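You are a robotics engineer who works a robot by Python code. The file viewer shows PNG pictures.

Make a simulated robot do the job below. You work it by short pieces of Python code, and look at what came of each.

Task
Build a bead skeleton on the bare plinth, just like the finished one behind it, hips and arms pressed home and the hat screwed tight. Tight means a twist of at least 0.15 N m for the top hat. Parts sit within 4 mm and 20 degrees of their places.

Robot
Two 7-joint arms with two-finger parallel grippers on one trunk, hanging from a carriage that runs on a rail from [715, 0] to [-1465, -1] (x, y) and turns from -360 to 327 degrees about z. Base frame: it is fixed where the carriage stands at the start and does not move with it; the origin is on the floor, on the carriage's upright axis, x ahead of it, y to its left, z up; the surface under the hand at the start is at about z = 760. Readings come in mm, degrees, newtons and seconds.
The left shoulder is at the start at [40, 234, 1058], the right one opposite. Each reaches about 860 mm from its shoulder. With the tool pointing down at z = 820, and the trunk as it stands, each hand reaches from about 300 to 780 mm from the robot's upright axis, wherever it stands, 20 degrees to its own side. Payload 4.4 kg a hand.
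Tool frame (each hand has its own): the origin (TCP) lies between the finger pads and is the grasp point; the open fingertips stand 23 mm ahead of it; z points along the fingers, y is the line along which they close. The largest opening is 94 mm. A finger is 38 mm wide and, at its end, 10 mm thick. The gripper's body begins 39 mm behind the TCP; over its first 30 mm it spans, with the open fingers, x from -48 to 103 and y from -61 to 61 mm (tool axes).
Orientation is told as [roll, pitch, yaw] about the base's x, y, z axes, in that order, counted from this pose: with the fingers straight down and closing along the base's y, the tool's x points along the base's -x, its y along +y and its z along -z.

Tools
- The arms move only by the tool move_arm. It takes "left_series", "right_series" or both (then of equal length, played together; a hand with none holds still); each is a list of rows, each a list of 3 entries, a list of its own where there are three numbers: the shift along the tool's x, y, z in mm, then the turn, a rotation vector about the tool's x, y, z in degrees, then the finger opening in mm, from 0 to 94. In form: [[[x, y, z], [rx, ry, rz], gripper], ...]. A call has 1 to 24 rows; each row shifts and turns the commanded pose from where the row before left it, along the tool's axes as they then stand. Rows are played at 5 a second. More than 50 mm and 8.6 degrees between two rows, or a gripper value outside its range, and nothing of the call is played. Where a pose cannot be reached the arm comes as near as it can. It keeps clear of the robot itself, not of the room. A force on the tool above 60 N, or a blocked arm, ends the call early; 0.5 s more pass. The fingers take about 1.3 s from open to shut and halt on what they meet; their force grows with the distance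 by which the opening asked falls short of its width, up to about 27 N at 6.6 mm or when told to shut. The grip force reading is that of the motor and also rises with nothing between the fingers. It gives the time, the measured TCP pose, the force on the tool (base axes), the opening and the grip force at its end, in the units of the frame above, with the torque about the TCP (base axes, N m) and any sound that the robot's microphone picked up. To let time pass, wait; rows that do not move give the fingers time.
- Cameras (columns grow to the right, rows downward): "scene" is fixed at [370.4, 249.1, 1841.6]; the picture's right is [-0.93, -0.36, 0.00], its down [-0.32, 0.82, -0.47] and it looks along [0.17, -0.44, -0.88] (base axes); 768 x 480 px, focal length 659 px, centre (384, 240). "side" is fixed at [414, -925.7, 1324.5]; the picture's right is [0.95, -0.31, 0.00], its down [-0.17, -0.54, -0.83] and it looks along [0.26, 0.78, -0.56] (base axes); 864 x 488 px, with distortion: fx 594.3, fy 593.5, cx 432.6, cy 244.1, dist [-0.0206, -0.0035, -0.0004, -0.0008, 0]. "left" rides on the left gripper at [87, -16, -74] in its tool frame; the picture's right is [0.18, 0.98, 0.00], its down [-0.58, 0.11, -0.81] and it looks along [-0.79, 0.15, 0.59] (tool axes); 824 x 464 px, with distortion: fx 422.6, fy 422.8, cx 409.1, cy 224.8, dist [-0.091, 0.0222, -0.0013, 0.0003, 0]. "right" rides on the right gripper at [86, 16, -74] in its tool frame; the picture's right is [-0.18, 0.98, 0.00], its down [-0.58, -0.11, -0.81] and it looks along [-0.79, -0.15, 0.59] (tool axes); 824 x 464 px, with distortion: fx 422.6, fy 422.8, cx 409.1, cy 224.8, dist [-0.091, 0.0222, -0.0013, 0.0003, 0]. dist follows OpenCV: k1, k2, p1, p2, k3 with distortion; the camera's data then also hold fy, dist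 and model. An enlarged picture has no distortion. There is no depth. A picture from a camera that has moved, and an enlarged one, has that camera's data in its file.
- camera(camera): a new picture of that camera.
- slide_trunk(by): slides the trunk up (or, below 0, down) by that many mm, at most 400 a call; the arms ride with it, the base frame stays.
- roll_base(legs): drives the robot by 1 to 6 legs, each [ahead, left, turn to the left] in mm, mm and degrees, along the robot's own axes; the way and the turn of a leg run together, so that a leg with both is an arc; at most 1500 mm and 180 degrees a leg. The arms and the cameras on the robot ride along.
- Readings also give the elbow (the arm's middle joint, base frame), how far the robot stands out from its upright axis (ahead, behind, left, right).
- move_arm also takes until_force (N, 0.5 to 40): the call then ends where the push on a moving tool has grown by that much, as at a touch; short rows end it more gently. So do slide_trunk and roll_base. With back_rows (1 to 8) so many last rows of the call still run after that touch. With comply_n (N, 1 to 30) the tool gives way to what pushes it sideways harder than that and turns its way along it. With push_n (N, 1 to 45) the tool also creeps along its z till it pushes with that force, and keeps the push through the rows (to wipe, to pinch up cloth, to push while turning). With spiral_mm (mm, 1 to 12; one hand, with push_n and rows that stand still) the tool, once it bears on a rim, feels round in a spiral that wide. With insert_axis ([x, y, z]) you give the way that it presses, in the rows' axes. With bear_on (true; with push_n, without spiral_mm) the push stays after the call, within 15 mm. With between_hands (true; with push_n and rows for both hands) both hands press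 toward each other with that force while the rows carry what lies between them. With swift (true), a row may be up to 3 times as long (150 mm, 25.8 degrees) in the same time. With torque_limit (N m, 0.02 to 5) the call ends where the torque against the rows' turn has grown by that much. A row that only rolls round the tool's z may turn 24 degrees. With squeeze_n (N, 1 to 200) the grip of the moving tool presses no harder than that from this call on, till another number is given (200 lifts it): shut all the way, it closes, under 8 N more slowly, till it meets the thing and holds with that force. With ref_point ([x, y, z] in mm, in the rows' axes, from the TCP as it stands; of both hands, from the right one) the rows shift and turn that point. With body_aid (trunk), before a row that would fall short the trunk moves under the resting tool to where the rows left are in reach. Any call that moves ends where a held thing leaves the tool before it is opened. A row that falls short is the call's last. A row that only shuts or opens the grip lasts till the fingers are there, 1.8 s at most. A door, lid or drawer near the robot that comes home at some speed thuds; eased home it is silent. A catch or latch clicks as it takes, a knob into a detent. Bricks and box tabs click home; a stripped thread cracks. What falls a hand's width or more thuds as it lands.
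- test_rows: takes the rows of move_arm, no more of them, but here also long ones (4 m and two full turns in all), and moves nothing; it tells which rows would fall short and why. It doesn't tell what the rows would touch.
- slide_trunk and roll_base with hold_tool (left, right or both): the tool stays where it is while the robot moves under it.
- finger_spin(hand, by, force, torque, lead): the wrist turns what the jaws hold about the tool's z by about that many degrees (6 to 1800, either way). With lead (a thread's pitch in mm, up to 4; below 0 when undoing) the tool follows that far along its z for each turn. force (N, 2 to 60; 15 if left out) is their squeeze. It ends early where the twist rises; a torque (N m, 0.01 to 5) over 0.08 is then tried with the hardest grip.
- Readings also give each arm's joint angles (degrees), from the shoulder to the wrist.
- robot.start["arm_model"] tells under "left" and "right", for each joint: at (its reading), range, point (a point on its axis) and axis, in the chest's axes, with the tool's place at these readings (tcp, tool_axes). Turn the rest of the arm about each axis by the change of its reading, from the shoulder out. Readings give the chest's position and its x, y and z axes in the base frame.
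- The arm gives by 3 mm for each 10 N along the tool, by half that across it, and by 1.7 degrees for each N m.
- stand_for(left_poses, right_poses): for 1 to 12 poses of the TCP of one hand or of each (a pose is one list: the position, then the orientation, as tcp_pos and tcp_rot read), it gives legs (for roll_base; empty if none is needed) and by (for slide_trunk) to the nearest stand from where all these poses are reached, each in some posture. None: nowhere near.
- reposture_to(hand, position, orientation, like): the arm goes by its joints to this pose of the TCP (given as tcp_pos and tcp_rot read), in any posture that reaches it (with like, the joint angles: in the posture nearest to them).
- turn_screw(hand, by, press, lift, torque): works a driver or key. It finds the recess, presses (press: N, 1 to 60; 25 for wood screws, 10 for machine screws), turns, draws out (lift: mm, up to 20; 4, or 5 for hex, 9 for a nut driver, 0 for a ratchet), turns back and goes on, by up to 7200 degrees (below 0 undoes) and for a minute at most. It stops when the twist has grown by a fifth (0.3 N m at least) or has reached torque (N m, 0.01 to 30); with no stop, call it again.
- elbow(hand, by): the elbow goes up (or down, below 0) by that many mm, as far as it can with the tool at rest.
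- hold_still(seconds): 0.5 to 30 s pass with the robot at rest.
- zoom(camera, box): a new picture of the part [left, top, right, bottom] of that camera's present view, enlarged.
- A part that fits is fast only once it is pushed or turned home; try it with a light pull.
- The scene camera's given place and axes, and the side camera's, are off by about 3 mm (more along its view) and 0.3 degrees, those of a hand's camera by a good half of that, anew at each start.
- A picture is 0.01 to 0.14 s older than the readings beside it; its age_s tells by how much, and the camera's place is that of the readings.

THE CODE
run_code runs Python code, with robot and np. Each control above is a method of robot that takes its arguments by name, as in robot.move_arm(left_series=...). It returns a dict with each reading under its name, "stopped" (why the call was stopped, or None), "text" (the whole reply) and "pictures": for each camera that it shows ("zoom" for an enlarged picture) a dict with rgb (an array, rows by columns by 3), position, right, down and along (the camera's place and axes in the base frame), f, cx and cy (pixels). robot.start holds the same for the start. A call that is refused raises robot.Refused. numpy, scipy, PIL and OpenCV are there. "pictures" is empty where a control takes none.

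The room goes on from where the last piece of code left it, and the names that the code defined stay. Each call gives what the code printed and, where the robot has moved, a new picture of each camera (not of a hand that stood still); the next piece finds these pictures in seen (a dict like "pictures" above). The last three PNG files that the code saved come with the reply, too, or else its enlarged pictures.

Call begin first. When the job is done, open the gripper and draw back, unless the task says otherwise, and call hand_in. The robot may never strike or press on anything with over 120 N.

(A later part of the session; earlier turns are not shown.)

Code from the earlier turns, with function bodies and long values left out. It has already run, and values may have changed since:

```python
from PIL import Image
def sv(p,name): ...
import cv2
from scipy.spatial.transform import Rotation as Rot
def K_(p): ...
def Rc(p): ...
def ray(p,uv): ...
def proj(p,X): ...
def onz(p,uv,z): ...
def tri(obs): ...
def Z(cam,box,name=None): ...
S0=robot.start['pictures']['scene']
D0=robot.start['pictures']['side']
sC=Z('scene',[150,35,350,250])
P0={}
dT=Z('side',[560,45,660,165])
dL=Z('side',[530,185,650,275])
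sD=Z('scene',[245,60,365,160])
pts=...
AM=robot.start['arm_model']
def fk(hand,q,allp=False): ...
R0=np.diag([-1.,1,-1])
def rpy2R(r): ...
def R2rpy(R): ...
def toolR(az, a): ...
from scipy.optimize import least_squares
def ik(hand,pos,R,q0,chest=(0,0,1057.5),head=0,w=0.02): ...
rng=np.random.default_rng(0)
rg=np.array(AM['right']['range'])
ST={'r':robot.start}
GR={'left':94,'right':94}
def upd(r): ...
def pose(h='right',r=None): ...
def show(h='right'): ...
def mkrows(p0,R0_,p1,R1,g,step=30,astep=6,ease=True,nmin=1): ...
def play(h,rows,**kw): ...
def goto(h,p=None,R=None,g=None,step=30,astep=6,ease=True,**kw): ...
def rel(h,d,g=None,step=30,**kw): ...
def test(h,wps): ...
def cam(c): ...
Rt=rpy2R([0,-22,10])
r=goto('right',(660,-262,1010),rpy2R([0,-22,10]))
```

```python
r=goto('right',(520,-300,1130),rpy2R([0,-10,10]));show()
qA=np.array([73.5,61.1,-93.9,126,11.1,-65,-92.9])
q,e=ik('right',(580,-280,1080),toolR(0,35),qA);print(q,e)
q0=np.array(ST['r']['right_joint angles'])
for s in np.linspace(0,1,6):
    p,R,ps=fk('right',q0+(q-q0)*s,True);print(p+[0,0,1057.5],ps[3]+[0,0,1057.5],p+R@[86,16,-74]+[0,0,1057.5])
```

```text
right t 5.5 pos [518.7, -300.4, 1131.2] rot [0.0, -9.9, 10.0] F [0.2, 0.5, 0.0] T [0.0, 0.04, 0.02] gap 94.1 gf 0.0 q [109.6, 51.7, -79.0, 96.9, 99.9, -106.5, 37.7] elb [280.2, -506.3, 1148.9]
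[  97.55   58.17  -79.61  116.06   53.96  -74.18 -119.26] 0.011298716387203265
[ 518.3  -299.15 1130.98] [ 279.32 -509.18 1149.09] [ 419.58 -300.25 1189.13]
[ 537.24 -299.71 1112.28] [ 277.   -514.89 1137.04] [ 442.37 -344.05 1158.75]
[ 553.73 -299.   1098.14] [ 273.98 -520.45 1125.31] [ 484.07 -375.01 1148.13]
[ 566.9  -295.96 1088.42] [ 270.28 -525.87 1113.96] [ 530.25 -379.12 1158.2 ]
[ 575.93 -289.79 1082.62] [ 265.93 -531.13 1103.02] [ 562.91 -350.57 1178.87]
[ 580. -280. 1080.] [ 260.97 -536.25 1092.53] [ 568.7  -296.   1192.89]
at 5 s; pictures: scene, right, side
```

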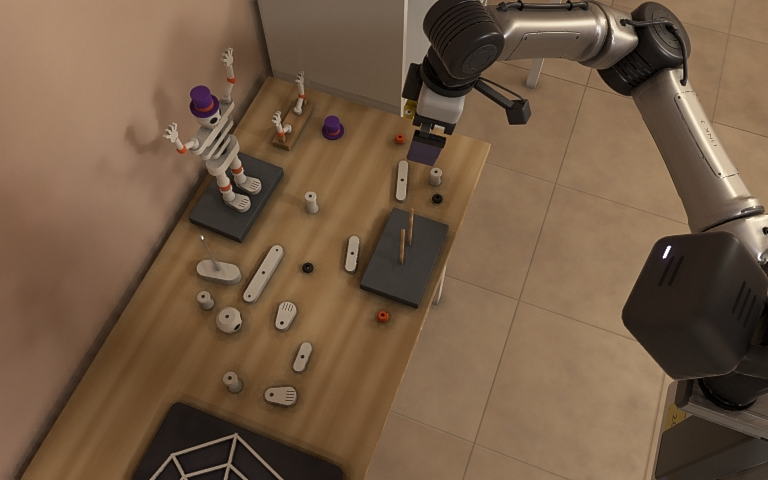

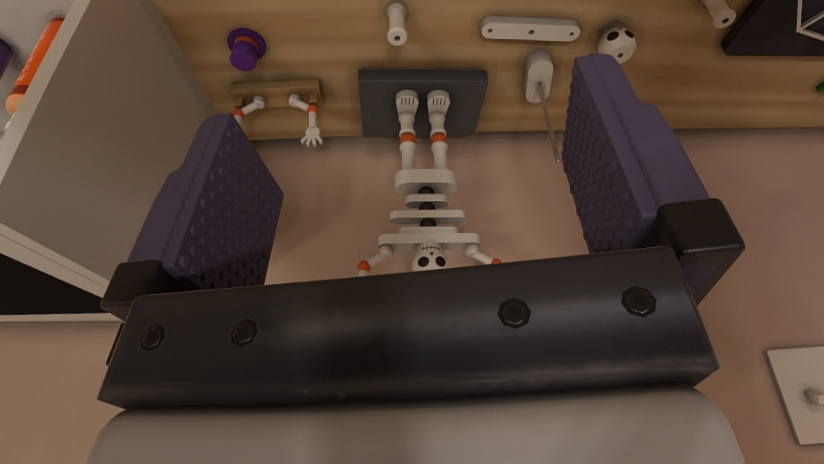

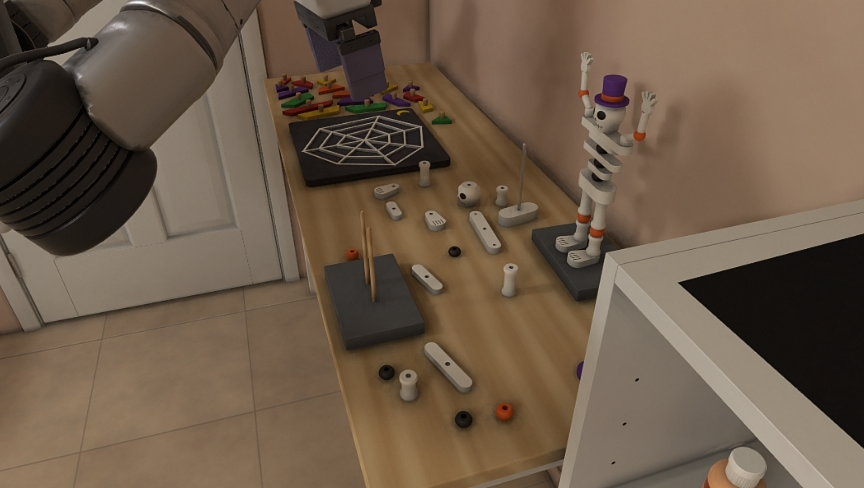

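```python
r=upd(robot.reposture_to(hand='right',position=[580,-280,1080],orientation=R2rpy(toolR(0,35)).tolist(),like=q.tolist()));show()
r=goto('right',(600,-266,960),toolR(0,35));show()
```

```text
right t 9.2 pos [580.3, -279.3, 1080.4] rot [0.3, 55.1, -179.6] F [-0.2, 0.4, -0.4] T [0.01, -0.01, 0.0] gap 94.1 gf 0.1 q [96.3, 58.2, -78.6, 116.3, 53.2, -74.3, -119.5] elb [262.9, -538.2, 1092.0]
right t 10.8 pos [599.0, -267.1, 959.3] rot [0.0, 55.1, 179.9] F [0.0, 0.2, -0.3] T [0.02, -0.02, 0.01] gap 94.1 gf 0.0 q [83.5, 56.4, -83.3, 115.7, 37.3, -66.8, -111.2] elb [270.2, -528.2, 1038.1]
at 11 s; pictures: scene, right, side
```

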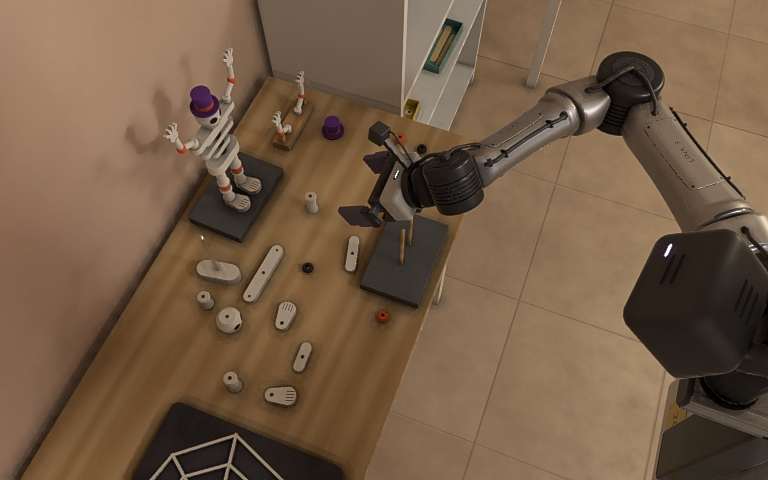

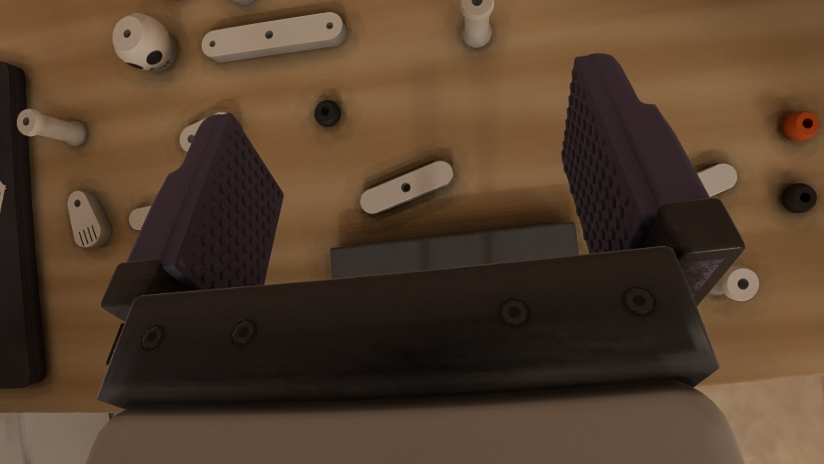

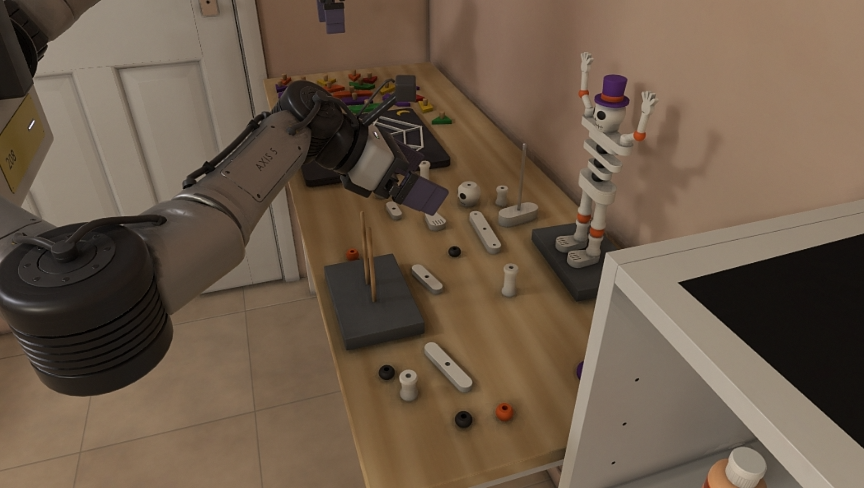

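```python
from scipy import ndimage as ndi
def zoom_at(c,p,X,k=6.0,name=None):
    u=proj(p,X)[0];H,W=p['rgb'].shape[:2];w=W/k/2;h=H/k/2
    u=np.array([np.clip(u[0],w,W-w),np.clip(u[1],h,H-h)])
    return Z(c,[u[0]-w,u[1]-h,u[0]+w,u[1]+h],name)
def find_hole(z,X,dia=7.0,search=9.0):
    u=proj(z,X)[0];dep=(np.array(X)-z['position'])@z['along'];s=z['f']/dep
    g=cv2.GaussianBlur(z['rgb'].astype(np.float32).mean(2),(0,0),1.0)
    H,W=g.shape
    if not(0<u[0]<W and 0<u[1]<H): return None
    yy,xx=np.mgrid[:H,:W];m=(xx-u[0])**2+(yy-u[1])**2<((search+dia/2)*s)**2
    hi=np.percentile(g[m],88);best=None
    for fr in (0.78,0.7):
        lab,n=ndi.label(g<fr*hi)
        for i,sl in enumerate(ndi.find_objects(lab)):
            b=ndi.binary_fill_holes(lab[sl]==i+1);A=b.sum()/s**2
            if not(0.3*np.pi*dia**2/4<A<1.6*np.pi*dia**2/4): continue
            if sl[0].start==0 or sl[1].start==0 or sl[0].stop==H or sl[1].stop==W: continue
            cs,_=cv2.findContours(np.pad(b,1).astype(np.uint8),cv2.RETR_EXTERNAL,cv2.CHAIN_APPROX_NONE)
            c=max(cs,key=len)
            if len(c)<10: continue
            (cx,cy),(a1,a2),an=cv2.fitEllipse(c);cx+=sl[1].start-1;cy+=sl[0].start-1
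            q=b.sum()/(np.pi*(a1+1)*(a2+1)/4)
            d=np.hypot(cx-u[0],cy-u[1])/s
            if d<search and 0.93<q<1.07 and min(a1,a2)/max(a1,a2)>0.45:
                if best is None or d<best[0]: best=(d,np.array([cx,cy]),(max(a1,a2)+1)/s)
        if best: break
    return best
FEAT=['footA_hole','footB_hole','ribS','thighA','skull','shinA','sh_mid','sh_a','sh_b','ribM','ribL','thighB','shinB']
OBS=[]
def strip(p): return {k:v for k,v in p.items() if k!='rgb'}
def visible(u):
    poly=np.array([[20,20],[804,20],[804,300],[755,300],[750,220],[615,45],[565,45],[552,160],[575,245],[280,275],[292,190],[235,105],[195,110],[95,280],[20,300]],np.float32)
    return cv2.pointPolygonTest(poly,(float(u[0]),float(u[1])),True)>5
def survey(vid,feats=FEAT):
    p=cam('right');out=[]
    for k in feats:
        if (P0[k]-p['position'])@p['along']<30: continue
        u=proj(p,P0[k])[0]
        if not visible(u): continue
        z=zoom_at('right',p,P0[k]);b=find_hole(z,P0[k])
        if b: OBS.append((vid,k,strip(z),b[1]));out.append((k,round(b[0],1),round(b[2],1)))
    print(vid,out)
survey(0)
views=[((690,-200,950),0,35),((680,-90,950),25,35),((640,-20,950),30,45),((690,-100,950),45,25),((640,-170,960),10,55)]
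print(test('right',[(p,toolR(az,a)) for p,az,a in views]))
```

```text
0 [('footA_hole', np.float64(0.9), np.float64(7.0)), ('thighA', np.float64(0.6), np.float64(7.1)), ('skull', np.float64(0.1), np.float64(7.0)), ('sh_mid', np.float64(0.4), np.float64(7.0)), ('sh_a', np.float64(0.6), np.float64(5.6)), ('sh_b', np.float64(0.1), np.float64(5.7)), ('ribM', np.float64(0.8), np.float64(7.1))]
every row is in reach
at 11 s; pictures: scene, side, 041_zoom.png, 042_zoom.png, 043_zoom.png
```

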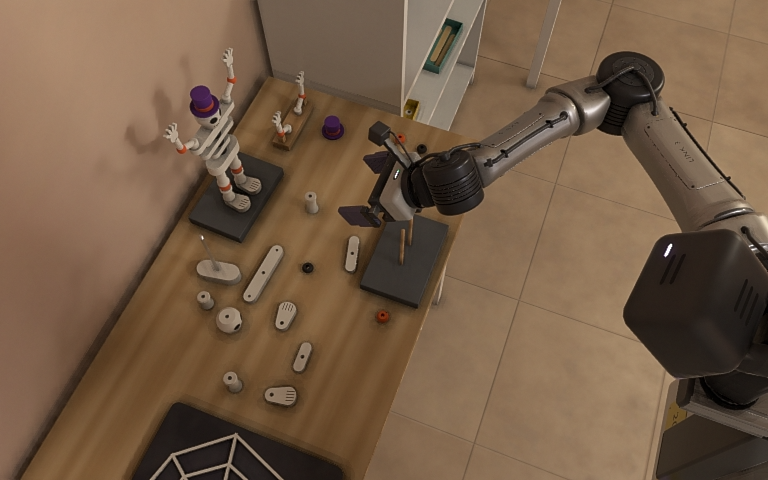

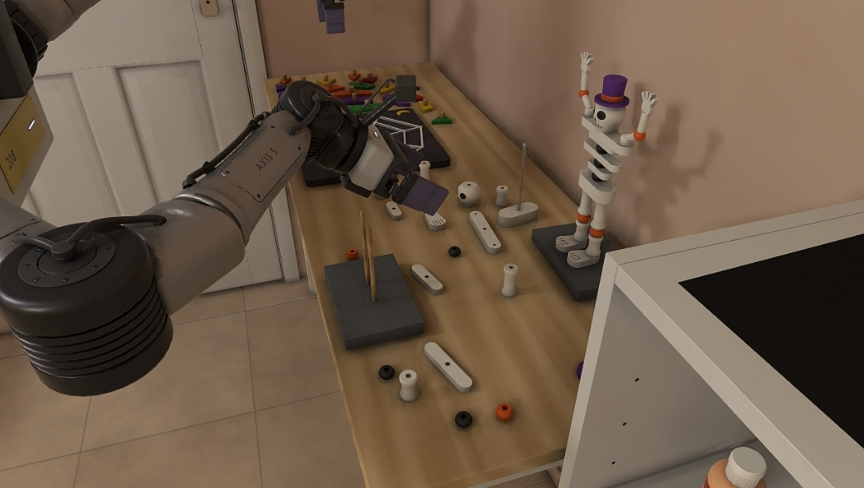

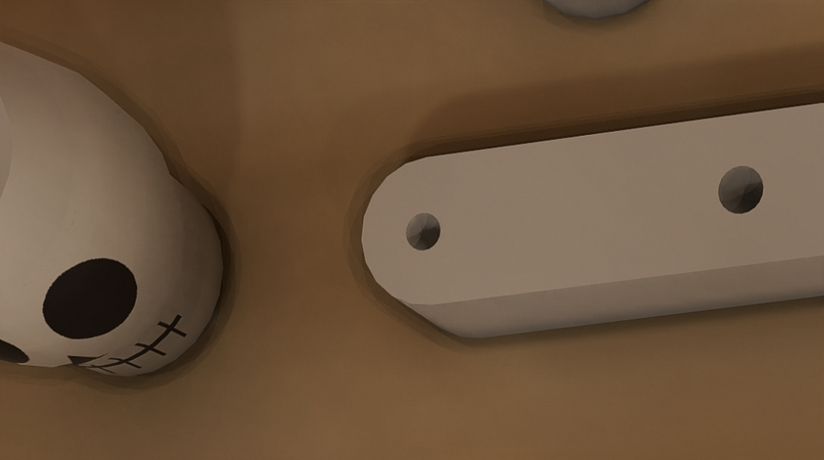

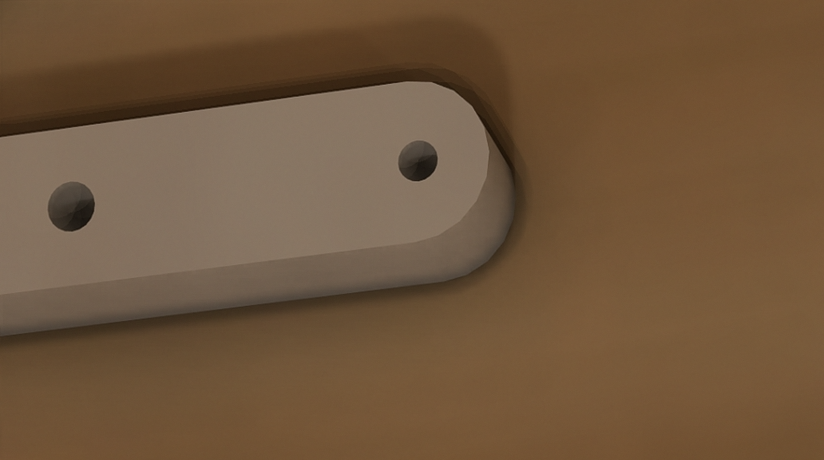

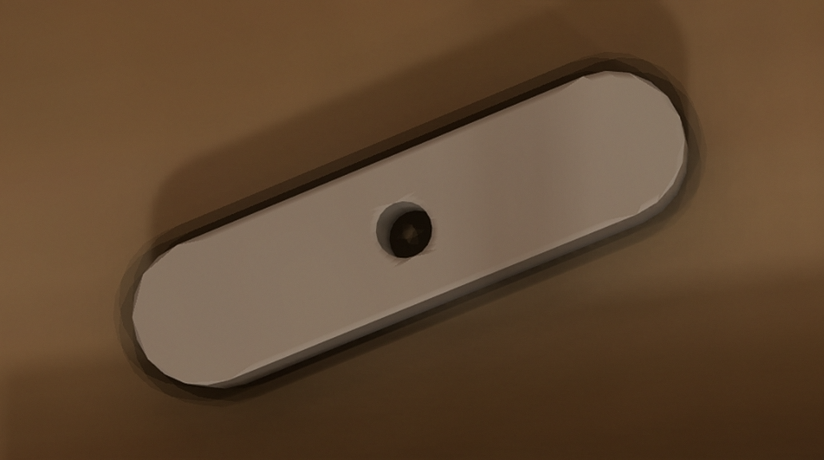

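```python
views=[((690,-200,960),0,35),((680,-90,960),25,35),((640,-20,960),30,50),((690,-100,960),50,25),((660,-170,960),10,60),((560,-100,970),15,20),((540,-380,970),-15,35),((600,-400,970),-10,50),((520,-266,970),0,30)]
print(test('right',[(p,toolR(az,a)) for p,az,a in views]))
for i,(p,az,a) in enumerate(views):
    r=goto('right',p,toolR(az,a))
    if r['stopped']: break
    r=upd(robot.hold_still(seconds=0.5))
    survey(i+1)
show()
def fitcal(OBS,sig=(2.0,0.2)):
    ks=sorted(set(o[1] for o in OBS))
    def res(x):
        out=[]
        for vid,k,z,uv in OBS:
            R=Rc(z);o=z['position']+R@x[:3];R2=R@Rot.from_rotvec(np.radians(x[3:6])).as_matrix()
            X=x[6+3*ks.index(k):9+3*ks.index(k)];c=R2.T@(X-o)
            out+=list((c[:2]-c[2]*(uv-[z['cx'],z['cy']])/z['f'])/0.3)
        return np.r_[out,x[:3]/sig[0],x[3:6]/sig[1],(x[6:]-np.concatenate([P0[k] for k in ks]))/10]
    s=least_squares(res,np.r_[np.zeros(6),np.concatenate([P0[k] for k in ks])],loss='soft_l1')
    cov=np.linalg.inv(s.jac.T@s.jac)
    return s.x,ks,res(s.x)[:2*len(OBS)].reshape(-1,2)*0.3,np.sqrt(np.diag(cov))
x,ks,e,sd=fitcal(OBS);print(x[:6],sd[:6],'rms',np.sqrt((e**2).mean()))
for i,k in enumerate(ks): print(k,x[6+3*i:9+3*i],x[6+3*i:9+3*i]-P0[k],sum(o[1]==k for o in OBS))
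for v in range(10): print(v,np.array([ee for o,ee in zip(OBS,e) if o[0]==v]).mean(0),np.array([ee for o,ee in zip(OBS,e) if o[0]==v]).std(0))
Z('right',[300,100,520,260],'z1.png')
```

```text
every row is in reach
1 [('thighA', np.float64(0.4), np.float64(7.0)), ('shinA', np.float64(0.8), np.float64(7.0)), ('sh_mid', np.float64(0.3), np.float64(7.0)), ('sh_a', np.float64(0.3), np.float64(5.4)), ('sh_b', np.float64(0.5), np.float64(5.7))]
2 [('footB_hole', np.float64(2.2), np.float64(7.2)), ('ribS', np.float64(1.9), np.float64(7.1)), ('thighA', np.float64(2.1), np.float64(6.9)), ('skull', np.float64(2.8), np.float64(7.0)), ('sh_a', np.float64(2.4), np.float64(5.5))]
3 [('footA_hole', np.float64(1.1), np.float64(7.3)), ('footB_hole', np.float64(1.3), np.float64(7.7)), ('ribS', np.float64(1.2), np.float64(7.3)), ('sh_mid', np.float64(1.1), np.float64(8.0)), ('sh_b', np.float64(1.5), np.float64(6.6))]
4 [('footA_hole', np.float64(3.3), np.float64(7.0)), ('footB_hole', np.float64(3.1), np.float64(7.2)), ('ribS', np.float64(3.1), np.float64(7.2)), ('thighA', np.float64(3.4), np.float64(7.0)), ('skull', np.float64(3.4), np.float64(7.0)), ('shinA', np.float64(3.3), np.float64(7.3)), ('sh_a', np.float64(2.9), np.float64(5.6))]
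5 [('footA_hole', np.float64(2.3), np.float64(7.8)), ('footB_hole', np.float64(2.2), np.float64(8.0)), ('ribM', np.float64(3.0), np.float64(7.5)), ('ribL', np.float64(2.6), np.float64(8.5))]
6 [('footA_hole', np.float64(1.4), np.float64(7.0)), ('footB_hole', np.float64(1.7), np.float64(7.1)), ('ribS', np.float64(1.6), np.float64(7.1)), ('thighA', np.float64(1.6), np.float64(7.0)), ('sh_mid', np.float64(1.3), np.float64(7.3)), ('sh_a', np.float64(1.3), np.float64(5.7)), ('thighB', np.float64(2.3), np.float64(8.2))]
7 [('footB_hole', np.float64(1.5), np.float64(7.1)), ('ribS', np.float64(1.7), np.float64(7.1)), ('sh_mid', np.float64(1.1), np.float64(7.0)), ('sh_a', np.float64(1.3), np.float64(5.5)), ('sh_b', np.float64(1.0), np.float64(5.6)), ('ribL', np.float64(1.1), np.float64(7.3)), ('shinB', np.float64(0.5), np.float64(7.3))]
8 [('footB_hole', np.float64(0.3), np.float64(7.7)), ('ribS', np.float64(0.4), np.float64(7.4)), ('sh_mid', np.float64(0.1), np.float64(7.7)), ('sh_a', np.float64(0.2), np.float64(6.0)), ('sh_b', np.float64(0.0), np.float64(6.1)), ('ribL', np.float64(1.0), np.float64(7.4)), ('shinB', np.float64(0.6), np.float64(7.2))]
9 [('footA_hole', np.float64(1.7), np.float64(7.0)), ('footB_hole', np.float64(1.9), np.float64(7.1)), ('ribS', np.float64(1.6), np.float64(7.1)), ('thighA', np.float64(2.1), np.float64(7.0)), ('ribM', np.float64(2.7), np.float64(7.2))]
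right t 32.5 pos [519.5, -268.9, 968.2] rot [-0.1, 59.9, 179.7] F [-0.9, 0.0, 1.3] T [-0.02, -0.01, 0.0] gap 94.1 gf 0.0 q [111.1, 62.1, -117.1, 132.7, 29.3, -64.9, -89.5] elb [232.4, -554.1, 1121.1]
[ 1.41  1.41  2.44 -0.16 -0.02 -0.07] [0.53 0.97 0.52 0.16 0.06 0.05] rms 0.5682188439756838
footA_hole [645.91  48.17 771.84] [-3.04 -0.56 -2.15] 6
footB_hole [683.71 -70.2  772.04] [-3.32 -0.38 -1.97] 8
ribL [ 593.88 -421.56  768.21] [-2.08 -0.41 -3.85] 3
ribM [ 623.26 -238.18  769.5 ] [-2.56  1.71 -2.01] 3
ribS [626.03 -29.26 770.46] [-3.29 -0.8  -1.69] 7
sh_a [758.74 -94.81 770.62] [-2.96 -0.45 -2.94] 7
sh_b [ 753.14 -194.96  771.83] [-2.93 -0.48 -2.13] 5
sh_mid [ 756.05 -144.97  771.15] [-2.9  -0.63 -2.45] 6
shinA [825.46 -57.45 791.57] [-2.37  0.86 -4.47] 2
shinB [ 535.58 -447.18  794.88] [-2.07 -0.1  -1.13] 2
skull [766.81 -38.69 798.4 ] [-3.03  0.33 -3.51] 3
thighA [710.41  55.18 807.24] [-3.14 -0.15 -2.79] 6
thighB [ 731.22 -302.3   807.63] [-2.68  1.24 -2.91] 1
0 [-0.6   0.64] [0.49 0.23]
1 [0.11 0.14] [0.09 0.08]
2 [-0.13 -0.83] [0.1  0.28]
3 [-0.43  0.11] [0.17 0.16]
4 [0.26 0.2 ] [0.21 0.17]
5 [1.01 0.08] [0.89 0.25]
6 [ 0.01 -0.22] [0.26 0.13]
7 [-0.75  0.26] [0.5  0.34]
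8 [ 0.44 -0.31] [0.38 0.22]
9 [ 0.92 -0.26] [0.35 0.09]
at 33 s; pictures: scene, right, side, z1.png
```

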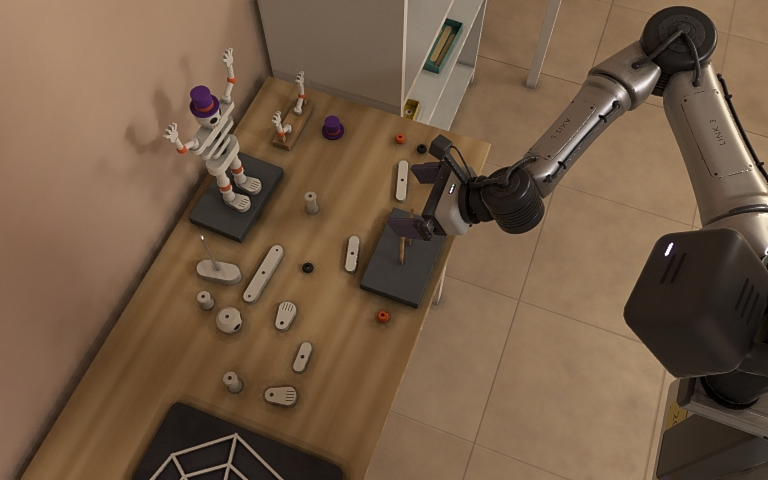

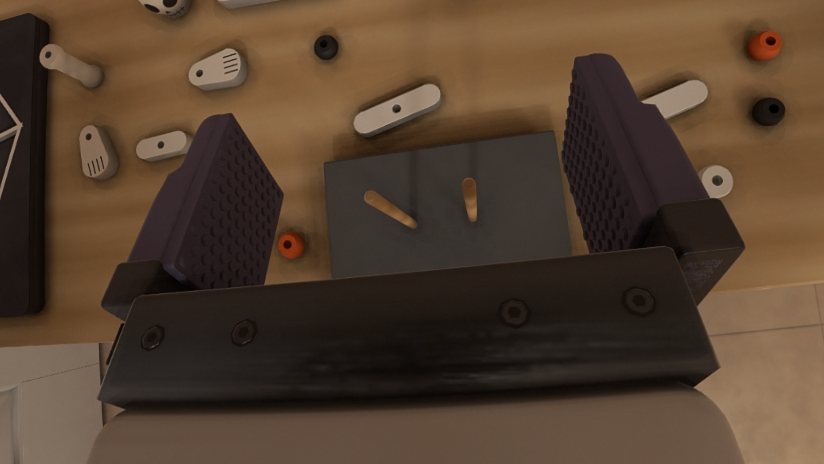

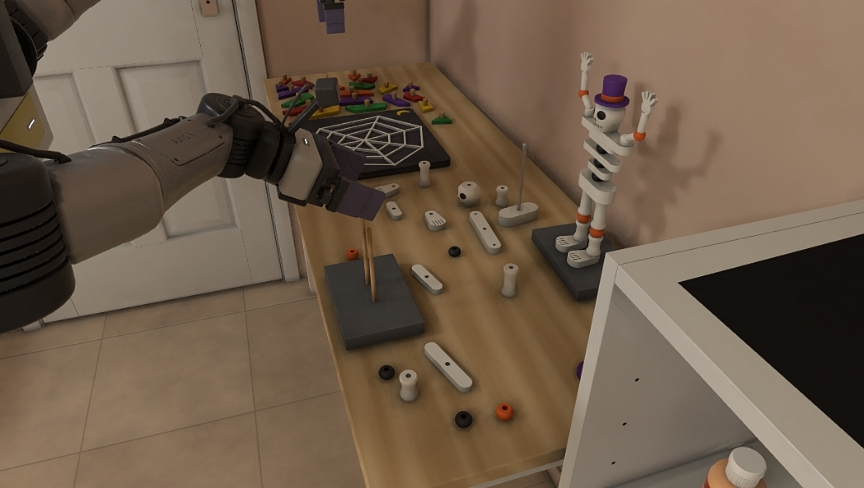

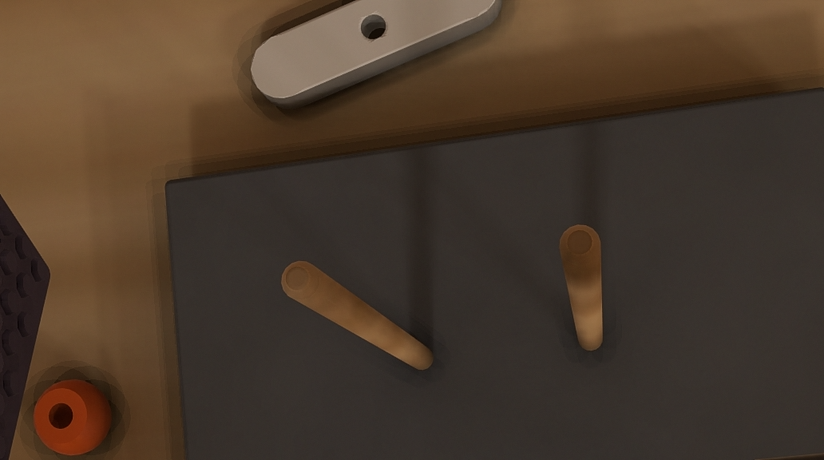

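```python
CAL={'right':x[:6].copy()}
for i,k in enumerate(ks): P0[k]=x[6+3*i:9+3*i].copy()
def corr(p,h='right'):
    c=CAL[h];R=Rc(p);q=dict(p);q['position']=np.array(p['position'])+R@c[:3]
    R2=R@Rot.from_rotvec(np.radians(c[3:6])).as_matrix();q['right'],q['down'],q['along']=R2.T
    return q
def Zh(X,k=6.0,name=None,h='right',p=None):
    p=p or corr(cam(h),h)
    return corr(zoom_at(h,p,X,k,name),h)
r=goto('right',(600,-250,970),toolR(0,45));show()
def probe():
    z=Zh(P0['ribM']);b=find_hole(z,P0['ribM']);p,R=pose()
    X=onz(z,b[1],770);print(p,R2rpy(R),b[1],'s',z['f']/((X-z['position'])@z['along']),X)
probe()
for d in [(0,0,0),(0,1,0),(0,1,0),(0,1,0),(0,-1,0),(0,-1,0),(0,-1,0),(1,0,0),(1,0,0),(-1,0,0),(-1,0,0),(0,0,0)]:
    p,R=pose()
    upd(robot.move_arm(right_series=[[(R.T@np.array(d,float)).tolist(),[0,0,0],94]]))
    z=corr(Z('right',[320,70,457,147]));b=find_hole(z,P0['ribM']);p,R=pose();print(d,p,R2rpy(R),None if b is None else (b[1],onz(z,b[1],770)))
r=goto('right',g=0);show()
p,R=pose()
zoom_at('side',D0,p+R@[20,0,-40],3.5,'z1.png');Z('right',[300,40,540,290],'z2.png');zoom_at('scene',S0,p+R@[20,0,-40],3.5,'z3.png')
```

```text
right t 33.8 pos [602.1, -251.6, 970.4] rot [0.4, 45.2, -179.4] F [-0.1, -0.2, -0.1] T [-0.05, -0.03, -0.01] gap 94.1 gf 0.0 q [114.6, 49.3, -117.8, 111.4, 57.0, -57.2, -104.8] elb [286.8, -500.0, 1153.7]
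[ 602.1 -251.6  970.4] [   0.4   45.2 -179.4] [408.77 242.51] s 7.9728230508797395 [ 622.03 -237.62  770.  ]
(0, 0, 0) [ 602.2 -251.4  970.4] [   0.4   45.3 -179.5] None
(0, 1, 0) [ 602.2 -247.   970.5] [   0.4   45.3 -179.5] (array([628.54, 428.71]), array([ 622.79, -238.39,  770.  ]))
(0, 1, 0) [ 601.4 -247.9  970.9] [   0.4   45.3 -179.5] (array([634.65, 426.94]), array([ 622.78, -240.22,  770.  ]))
(0, 1, 0) [ 599.8 -246.   972.1] [   0.4   45.3 -179.5] (array([641.25, 422.78]), array([ 623.17, -239.36,  770.  ]))
(0, -1, 0) [ 601.3 -248.   970.8] [   0.4   45.3 -179.5] (array([635.2 , 425.68]), array([ 622.95, -239.8 ,  770.  ]))
(0, -1, 0) [ 599.1 -248.   970.2] [   0.4   45.3 -179.5] (array([630.54, 418.43]), array([ 622.48, -240.04,  770.  ]))
(0, -1, 0) [ 599.7 -249.6  971.1] [   0.4   45.3 -179.4] (array([623.52, 422.21]), array([ 622.23, -240.17,  770.  ]))
(1, 0, 0) [ 601.9 -249.4  970.8] [   0.4   45.3 -179.5] None
(1, 0, 0) [ 603.  -249.2  970.8] [   0.4   45.3 -179.5] None
(-1, 0, 0) [ 601.6 -249.4  971.4] [   0.4   45.3 -179.5] None
(-1, 0, 0) [ 600.5 -249.5  971.7] [   0.4   45.3 -179.5] (array([619.9 , 422.64]), array([ 622.27, -239.22,  770.  ]))
(0, 0, 0) [ 600.4 -249.5  971.5] [   0.4   45.3 -179.5] (array([618.67, 421.33]), array([ 622.39, -239.13,  770.  ]))
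right t 40.8 pos [600.4, -249.5, 971.3] rot [0.4, 45.3, -179.5] F [0.2, -0.1, 0.6] T [-0.01, 0.03, 0.04] gap 0.0 gf 20.5 q [114.6, 49.4, -117.5, 111.7, 56.8, -57.5, -104.6] elb [286.9, -500.0, 1151.3]
at 41 s; pictures: scene, right, side, z1.png, z2.png, z3.png
```

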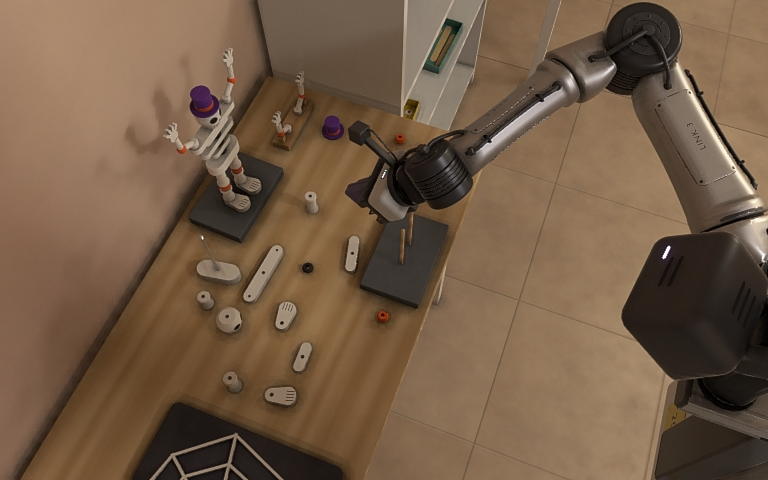

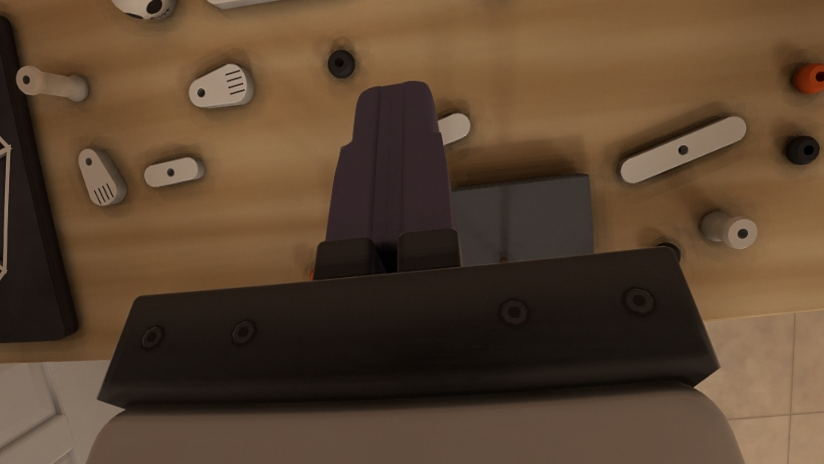

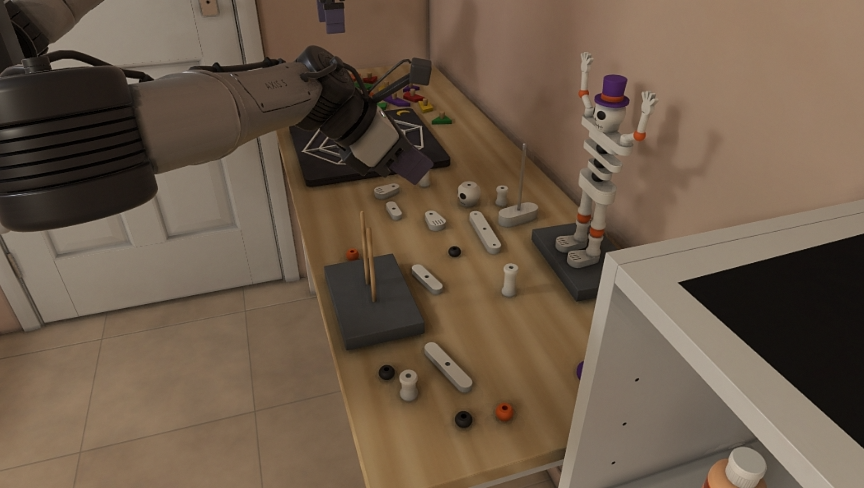

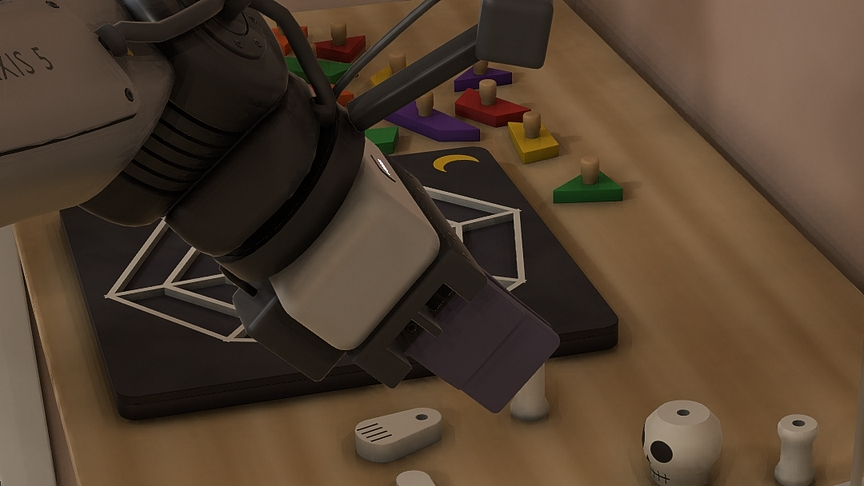

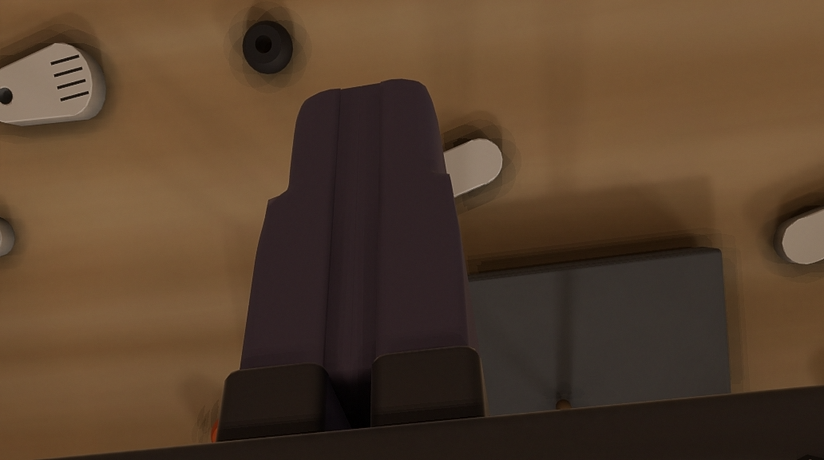

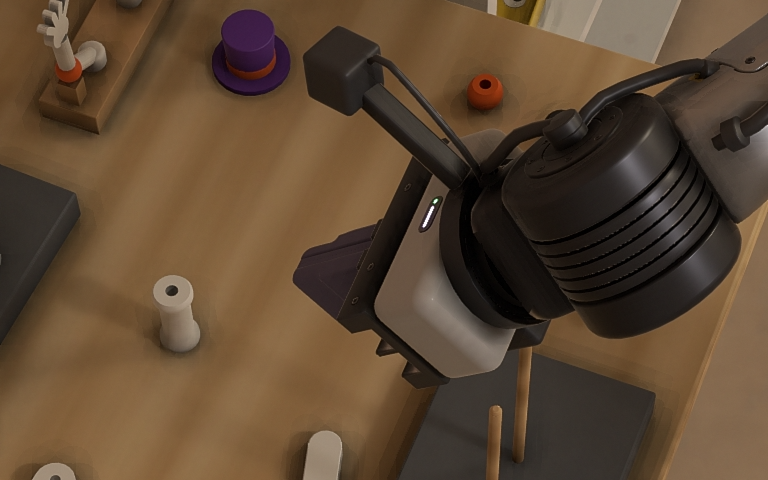

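```python
zf=Z('right',[300,40,540,290]);p,R=pose()
for nm,zz in (('raw',zf),('cal',corr(zf))):
    print(nm,R.T@(zz['position']-p))
    for uv in [(340,89),(381,82),(298,112),(435,105),(289,190),(445,173),(268,201),(451,175),(241,368),(468,345),(325,364),(376,354),(224,378),(481,352)]:
        o,v=ray(zz,uv);o=R.T@(o-p);v=R.T@v;print(uv,o+v*(18-o[0])/v[0])
# camera-in-tool (nominal) from readings
def camtool(h):
    c=cam(h);p,R=pose(h);return R.T@(c['position']-p),R.T@Rc(c)
print(camtool('right'))
```

```text
raw [ 86.42  16.89 -74.35]
(340, 89) [18.   -3.97 25.34]
(381, 82) [18.    2.41 25.43]
(298, 112) [ 18.   -10.31  21.31]
(435, 105) [18.   10.4  17.87]
(289, 190) [ 18.   -10.3    4.27]
(445, 173) [18.   11.25  3.23]
(268, 201) [ 18.   -13.15   2.65]
(451, 175) [18.   12.02  2.67]
(241, 368) [ 18.   -13.64 -24.88]
(468, 345) [ 18.    12.63 -25.09]
(325, 364) [ 18.    -3.6  -25.58]
(376, 354) [ 18.     2.28 -24.96]
(224, 378) [ 18.   -15.55 -26.03]
(481, 352) [ 18.    13.98 -26.21]
cal [ 83.4   17.76 -74.04]
(340, 89) [18.   -2.24 20.68]
(381, 82) [18.    3.83 20.78]
(298, 112) [18.   -8.27 16.83]
(435, 105) [18.   11.45 13.62]
(289, 190) [18.   -8.25  0.65]
(445, 173) [18.   12.28 -0.29]
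(268, 201) [ 18.   -10.97  -0.89]
(451, 175) [18.   13.02 -0.81]
(241, 368) [ 18.   -11.41 -27.07]
(468, 345) [ 18.    13.64 -27.22]
(325, 364) [ 18.    -1.84 -27.72]
(376, 354) [ 18.     3.77 -27.12]
(224, 378) [ 18.   -13.23 -28.17]
(481, 352) [ 18.    14.94 -28.29]
(array([ 86.42,  16.89, -74.35]), array([[-0.18, -0.58, -0.79],
       [ 0.98, -0.11, -0.15],
       [ 0.  , -0.81,  0.59]]))
at 41 s; pictures: 160_zoom.png
```

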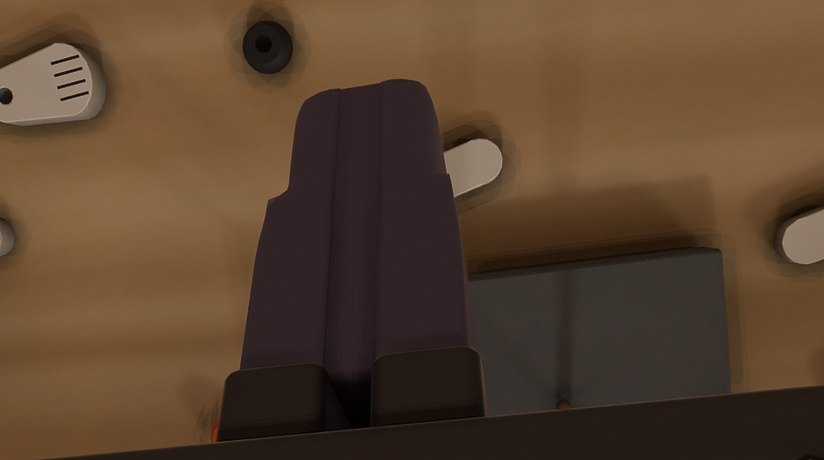

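```python
ct=camtool('right')
CT={'right':(np.array([84.7,17.2,-74.2]),ct[1]@Rot.from_rotvec(np.radians(CAL['right'][3:6])).as_matrix())}
EST={h:pose(h) for h in ('left','right')}
def blend(h,p,R,al=0.3):
    pm,Rm=pose(h)
    if np.linalg.norm(pm-p)>5: al=1;print('  (pose off by',pm-p,')')
    EST[h]=(p+al*(pm-p),R@Rot.from_rotvec(min(1,2*al)*Rot.from_matrix(R.T@Rm).as_rotvec()).as_matrix())
def goto(h,p=None,R=None,g=None,step=30,astep=6,ease=True,al=0.3,pad=0,**kw):
    p0,Ra=EST[h]
    if g is not None: GR[h]=g
    p=p0 if p is None else np.array(p,float); R=Ra if R is None else R
    rows=mkrows(p0,Ra,p,R,GR[h],step,astep,ease)+[[[0,0,0],[0,0,0],float(GR[h])]]*pad
    r=play(h,rows,**kw)
    if r.get('stopped'): EST[h]=pose(h)
    else: blend(h,p,R,al)
    return r
def rel(h,d,g=None,step=30,al=0.0,**kw):
    return goto(h,EST[h][0]+np.array(d,float),None,g,step,al=al,**kw)
def corr(p,h='right'):
    q=dict(p);P,R=EST[h];q['position']=P+R@CT[h][0];q['right'],q['down'],q['along']=(R@CT[h][1]).T
    return q
def topview(p,c,z,half=40,res=8,name=None,grid=10,gain=1.6):
    # picture of plane z seen from above: +x up, +y left
    n=int(2*half*res);j,i=np.meshgrid(np.arange(n),np.arange(n))
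    X=np.stack([c[0]+half-(i+.5)/res,c[1]+half-(j+.5)/res,np.full(i.shape,float(z))],-1).reshape(-1,3)
    cc=(X-p['position'])@Rc(p);xn=cc[:,0]/cc[:,2];yn=cc[:,1]/cc[:,2]
    if p.get('dist') is not None:
        k1,k2,p1,p2,k3=p['dist'];r2=xn*xn+yn*yn;f=1+k1*r2+k2*r2*r2
        xn,yn=xn*f+2*p1*xn*yn+p2*(r2+2*xn*xn),yn*f+p1*(r2+2*yn*yn)+2*p2*xn*yn
    im=cv2.remap(p['rgb'],(xn*p['f']+p['cx']).reshape(n,n).astype(np.float32),(yn*p.get('fy',p['f'])+p['cy']).reshape(n,n).astype(np.float32),cv2.INTER_LINEAR)
    if name:
        o=np.clip(im*gain,0,255).astype(np.uint8)
        for gx in np.arange(np.ceil((c[0]-half)/grid)*grid,c[0]+half,grid):
            y=int((c[0]+half-gx)*res);cv2.putText(o,str(int(gx)),(0,y+4),0,0.4,(255,255,0),1)
            for gy in np.arange(np.ceil((c[1]-half)/grid)*grid,c[1]+half,grid):
                xx=int((c[1]+half-gy)*res);cv2.drawMarker(o,(xx,y),(0,255,255),cv2.MARKER_CROSS,7,1)
        for gy in np.arange(np.ceil((c[1]-half)/grid)*grid,c[1]+half,grid):
            cv2.putText(o,str(int(gy)),(int((c[1]+half-gy)*res)-15,12),0,0.4,(255,255,0),1)
        Image.fromarray(o).save(name)
    return im
def white_shape(p,c,z,half=45,res=6):
    im=topview(p,c,z,half,res).astype(float)
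    m=(im[...,2]/(im[...,0]+1)>0.62)&(im[...,1]>im[...,2])
    n=im.shape[0];yy,xx=np.mgrid[:n,:n];d=np.hypot(xx-n/2,yy-n/2)/res
    ref=np.median(im[...,1][(d>4.5)&(d<7)])
    m&=im[...,1]>0.8*ref
    m=ndi.binary_opening(ndi.binary_fill_holes(ndi.binary_closing(m,iterations=2)),iterations=3)
    lab,_=ndi.label(m);b=lab==lab[n//2,n//2]
    i,j=np.nonzero(b);XY=np.c_[c[0]+half-(i+.5)/res,c[1]+half-(j+.5)/res]
    mu=XY.mean(0);w,V=np.linalg.eigh(np.cov(XY.T));a=V[:,1]
    if a[1]<0:a=-a
    s=(XY-mu)@a;t=(XY-mu)@[-a[1],a[0]]
    return mu,np.degrees(np.arctan2(a[1],a[0])),(s.min(),s.max()),(t.min(),t.max())
r=goto('right',(610,0,960),toolR(15,45),g=70)
r=goto('right',(615,38,880),toolR(15,45));show()
z=Zh(P0['footA_hole']+[-12,-3,0],3);b=find_hole(z,P0['footA_hole']);print(onz(z,b[1],772),b[2])
topview(z,P0['footA_hole']+[-12,-3,0],772,40,8,'z1.png');print(white_shape(z,P0['footA_hole'],772))
```

```text
right t 44.5 pos [614.4, 38.1, 879.1] rot [-0.2, 44.7, -164.9] F [-1.4, -0.2, 0.1] T [0.0, -0.01, -0.03] gap 70.6 gf 0.1 q [99.8, 11.9, -113.4, 93.1, 50.0, -55.4, -93.2] elb [410.6, -284.6, 1108.4]
[646.61  49.86 772.  ] 7.275089536057671
(array([631.46,  45.26]), np.float64(17.016885196252396), (np.float64(-23.852931980692478), np.float64(26.815919368829306)), (np.float64(-14.853881562488187), np.float64(14.934677647165048)))
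at 45 s; pictures: scene, right, side, z1.png
```

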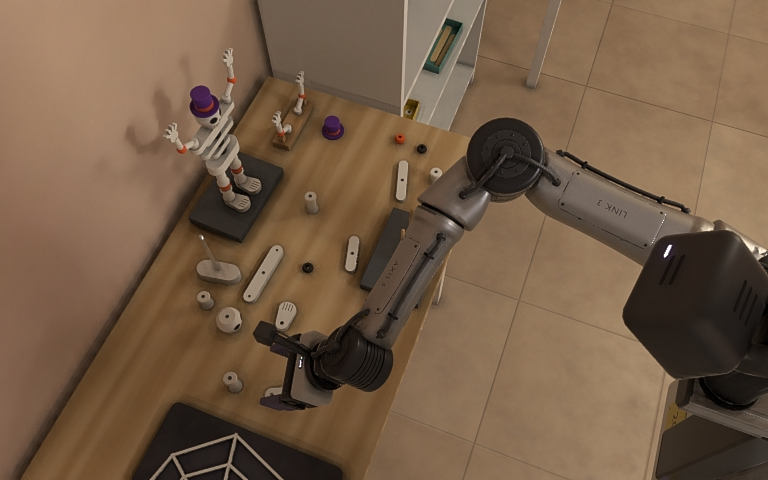

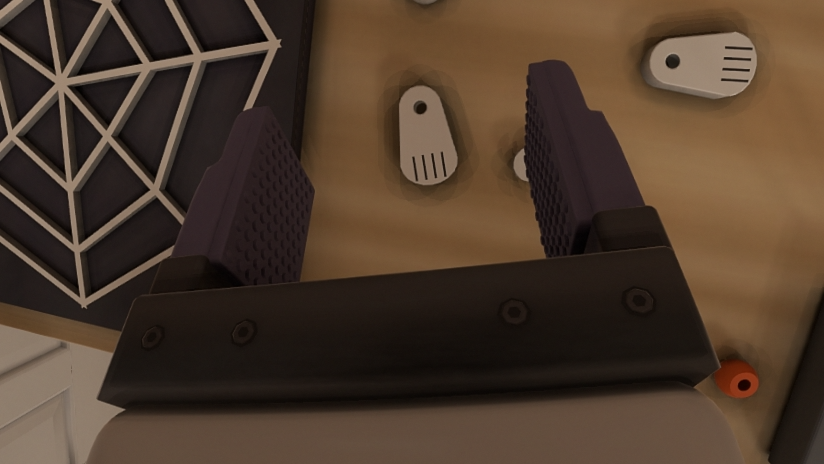

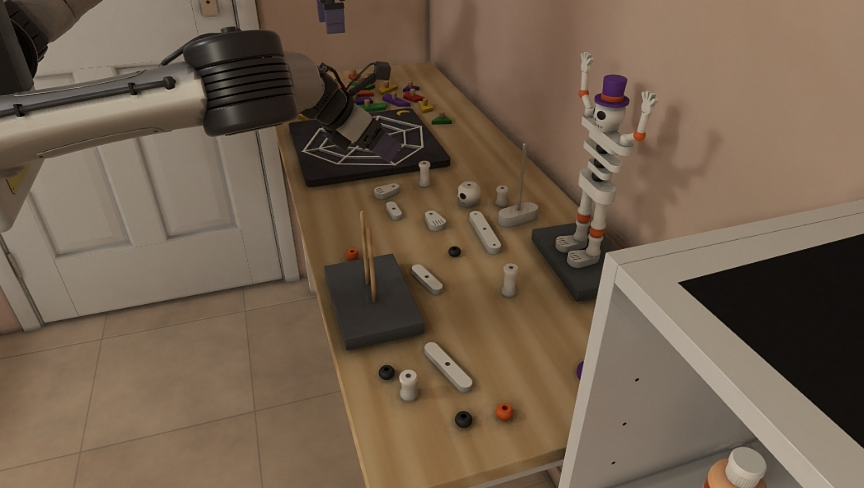

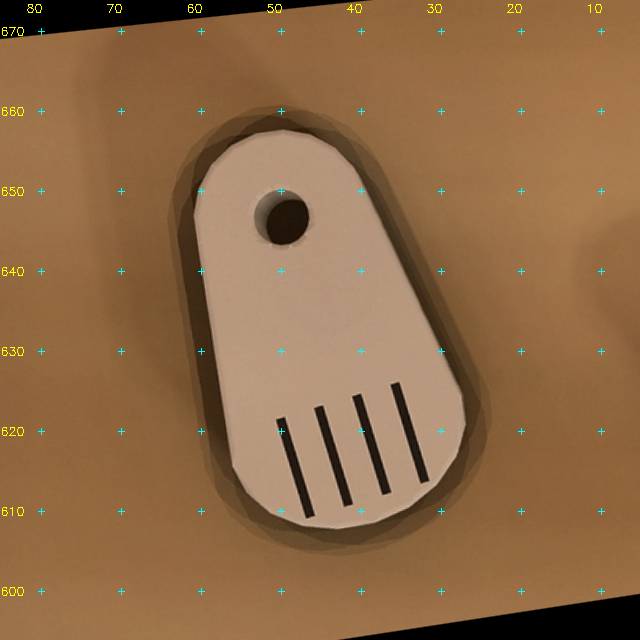

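```python
def hv(az): return np.array([np.cos(np.radians(az)),np.sin(np.radians(az)),0])
def tool_xy(X,h='right'):
    # (ahead, left, up) of X from the TCP in the hand's level frame
    P,R=EST[h];f=R[:,2]+R[:,0];f[2]=0;f/=np.linalg.norm(f);l=np.array([-f[1],f[0],0]);d=np.array(X)-P
    return np.array([d@f,d@l,d[2]])
hole=np.array([646.6,49.9,772]);tgt=hole-hv(17)*26.5
r=goto('right',(tgt[0],tgt[1],810),toolR(17,45),g=46,pad=2);show()
z=Zh(hole+[-12,-3,0],2.5,'z1.png');b=find_hole(z,hole);X=onz(z,b[1],772);print(X,tool_xy(X),b[2],white_shape(z,X,772))
```

```text
right t 45.9 pos [620.1, 40.8, 809.7] rot [-0.3, 45.1, -163.3] F [0.3, -0.5, 0.3] T [0.04, -0.01, 0.03] gap 45.4 gf 0.0 q [92.5, 10.2, -115.7, 88.7, 41.9, -51.7, -91.0] elb [414.5, -271.1, 1060.3]
Traceback (most recent call last):
  File "code15", line 9, in <module>
    z=Zh(hole+[-12,-3,0],2.5,'z1.png');b=find_hole(z,hole);X=onz(z,b[1],772);print(X,tool_xy(X),b[2],white_shape(z,X,772))
                                                                   ~^^^
TypeError: 'NoneType' object is not subscriptable
at 46 s; pictures: scene, right, side, z1.png
```

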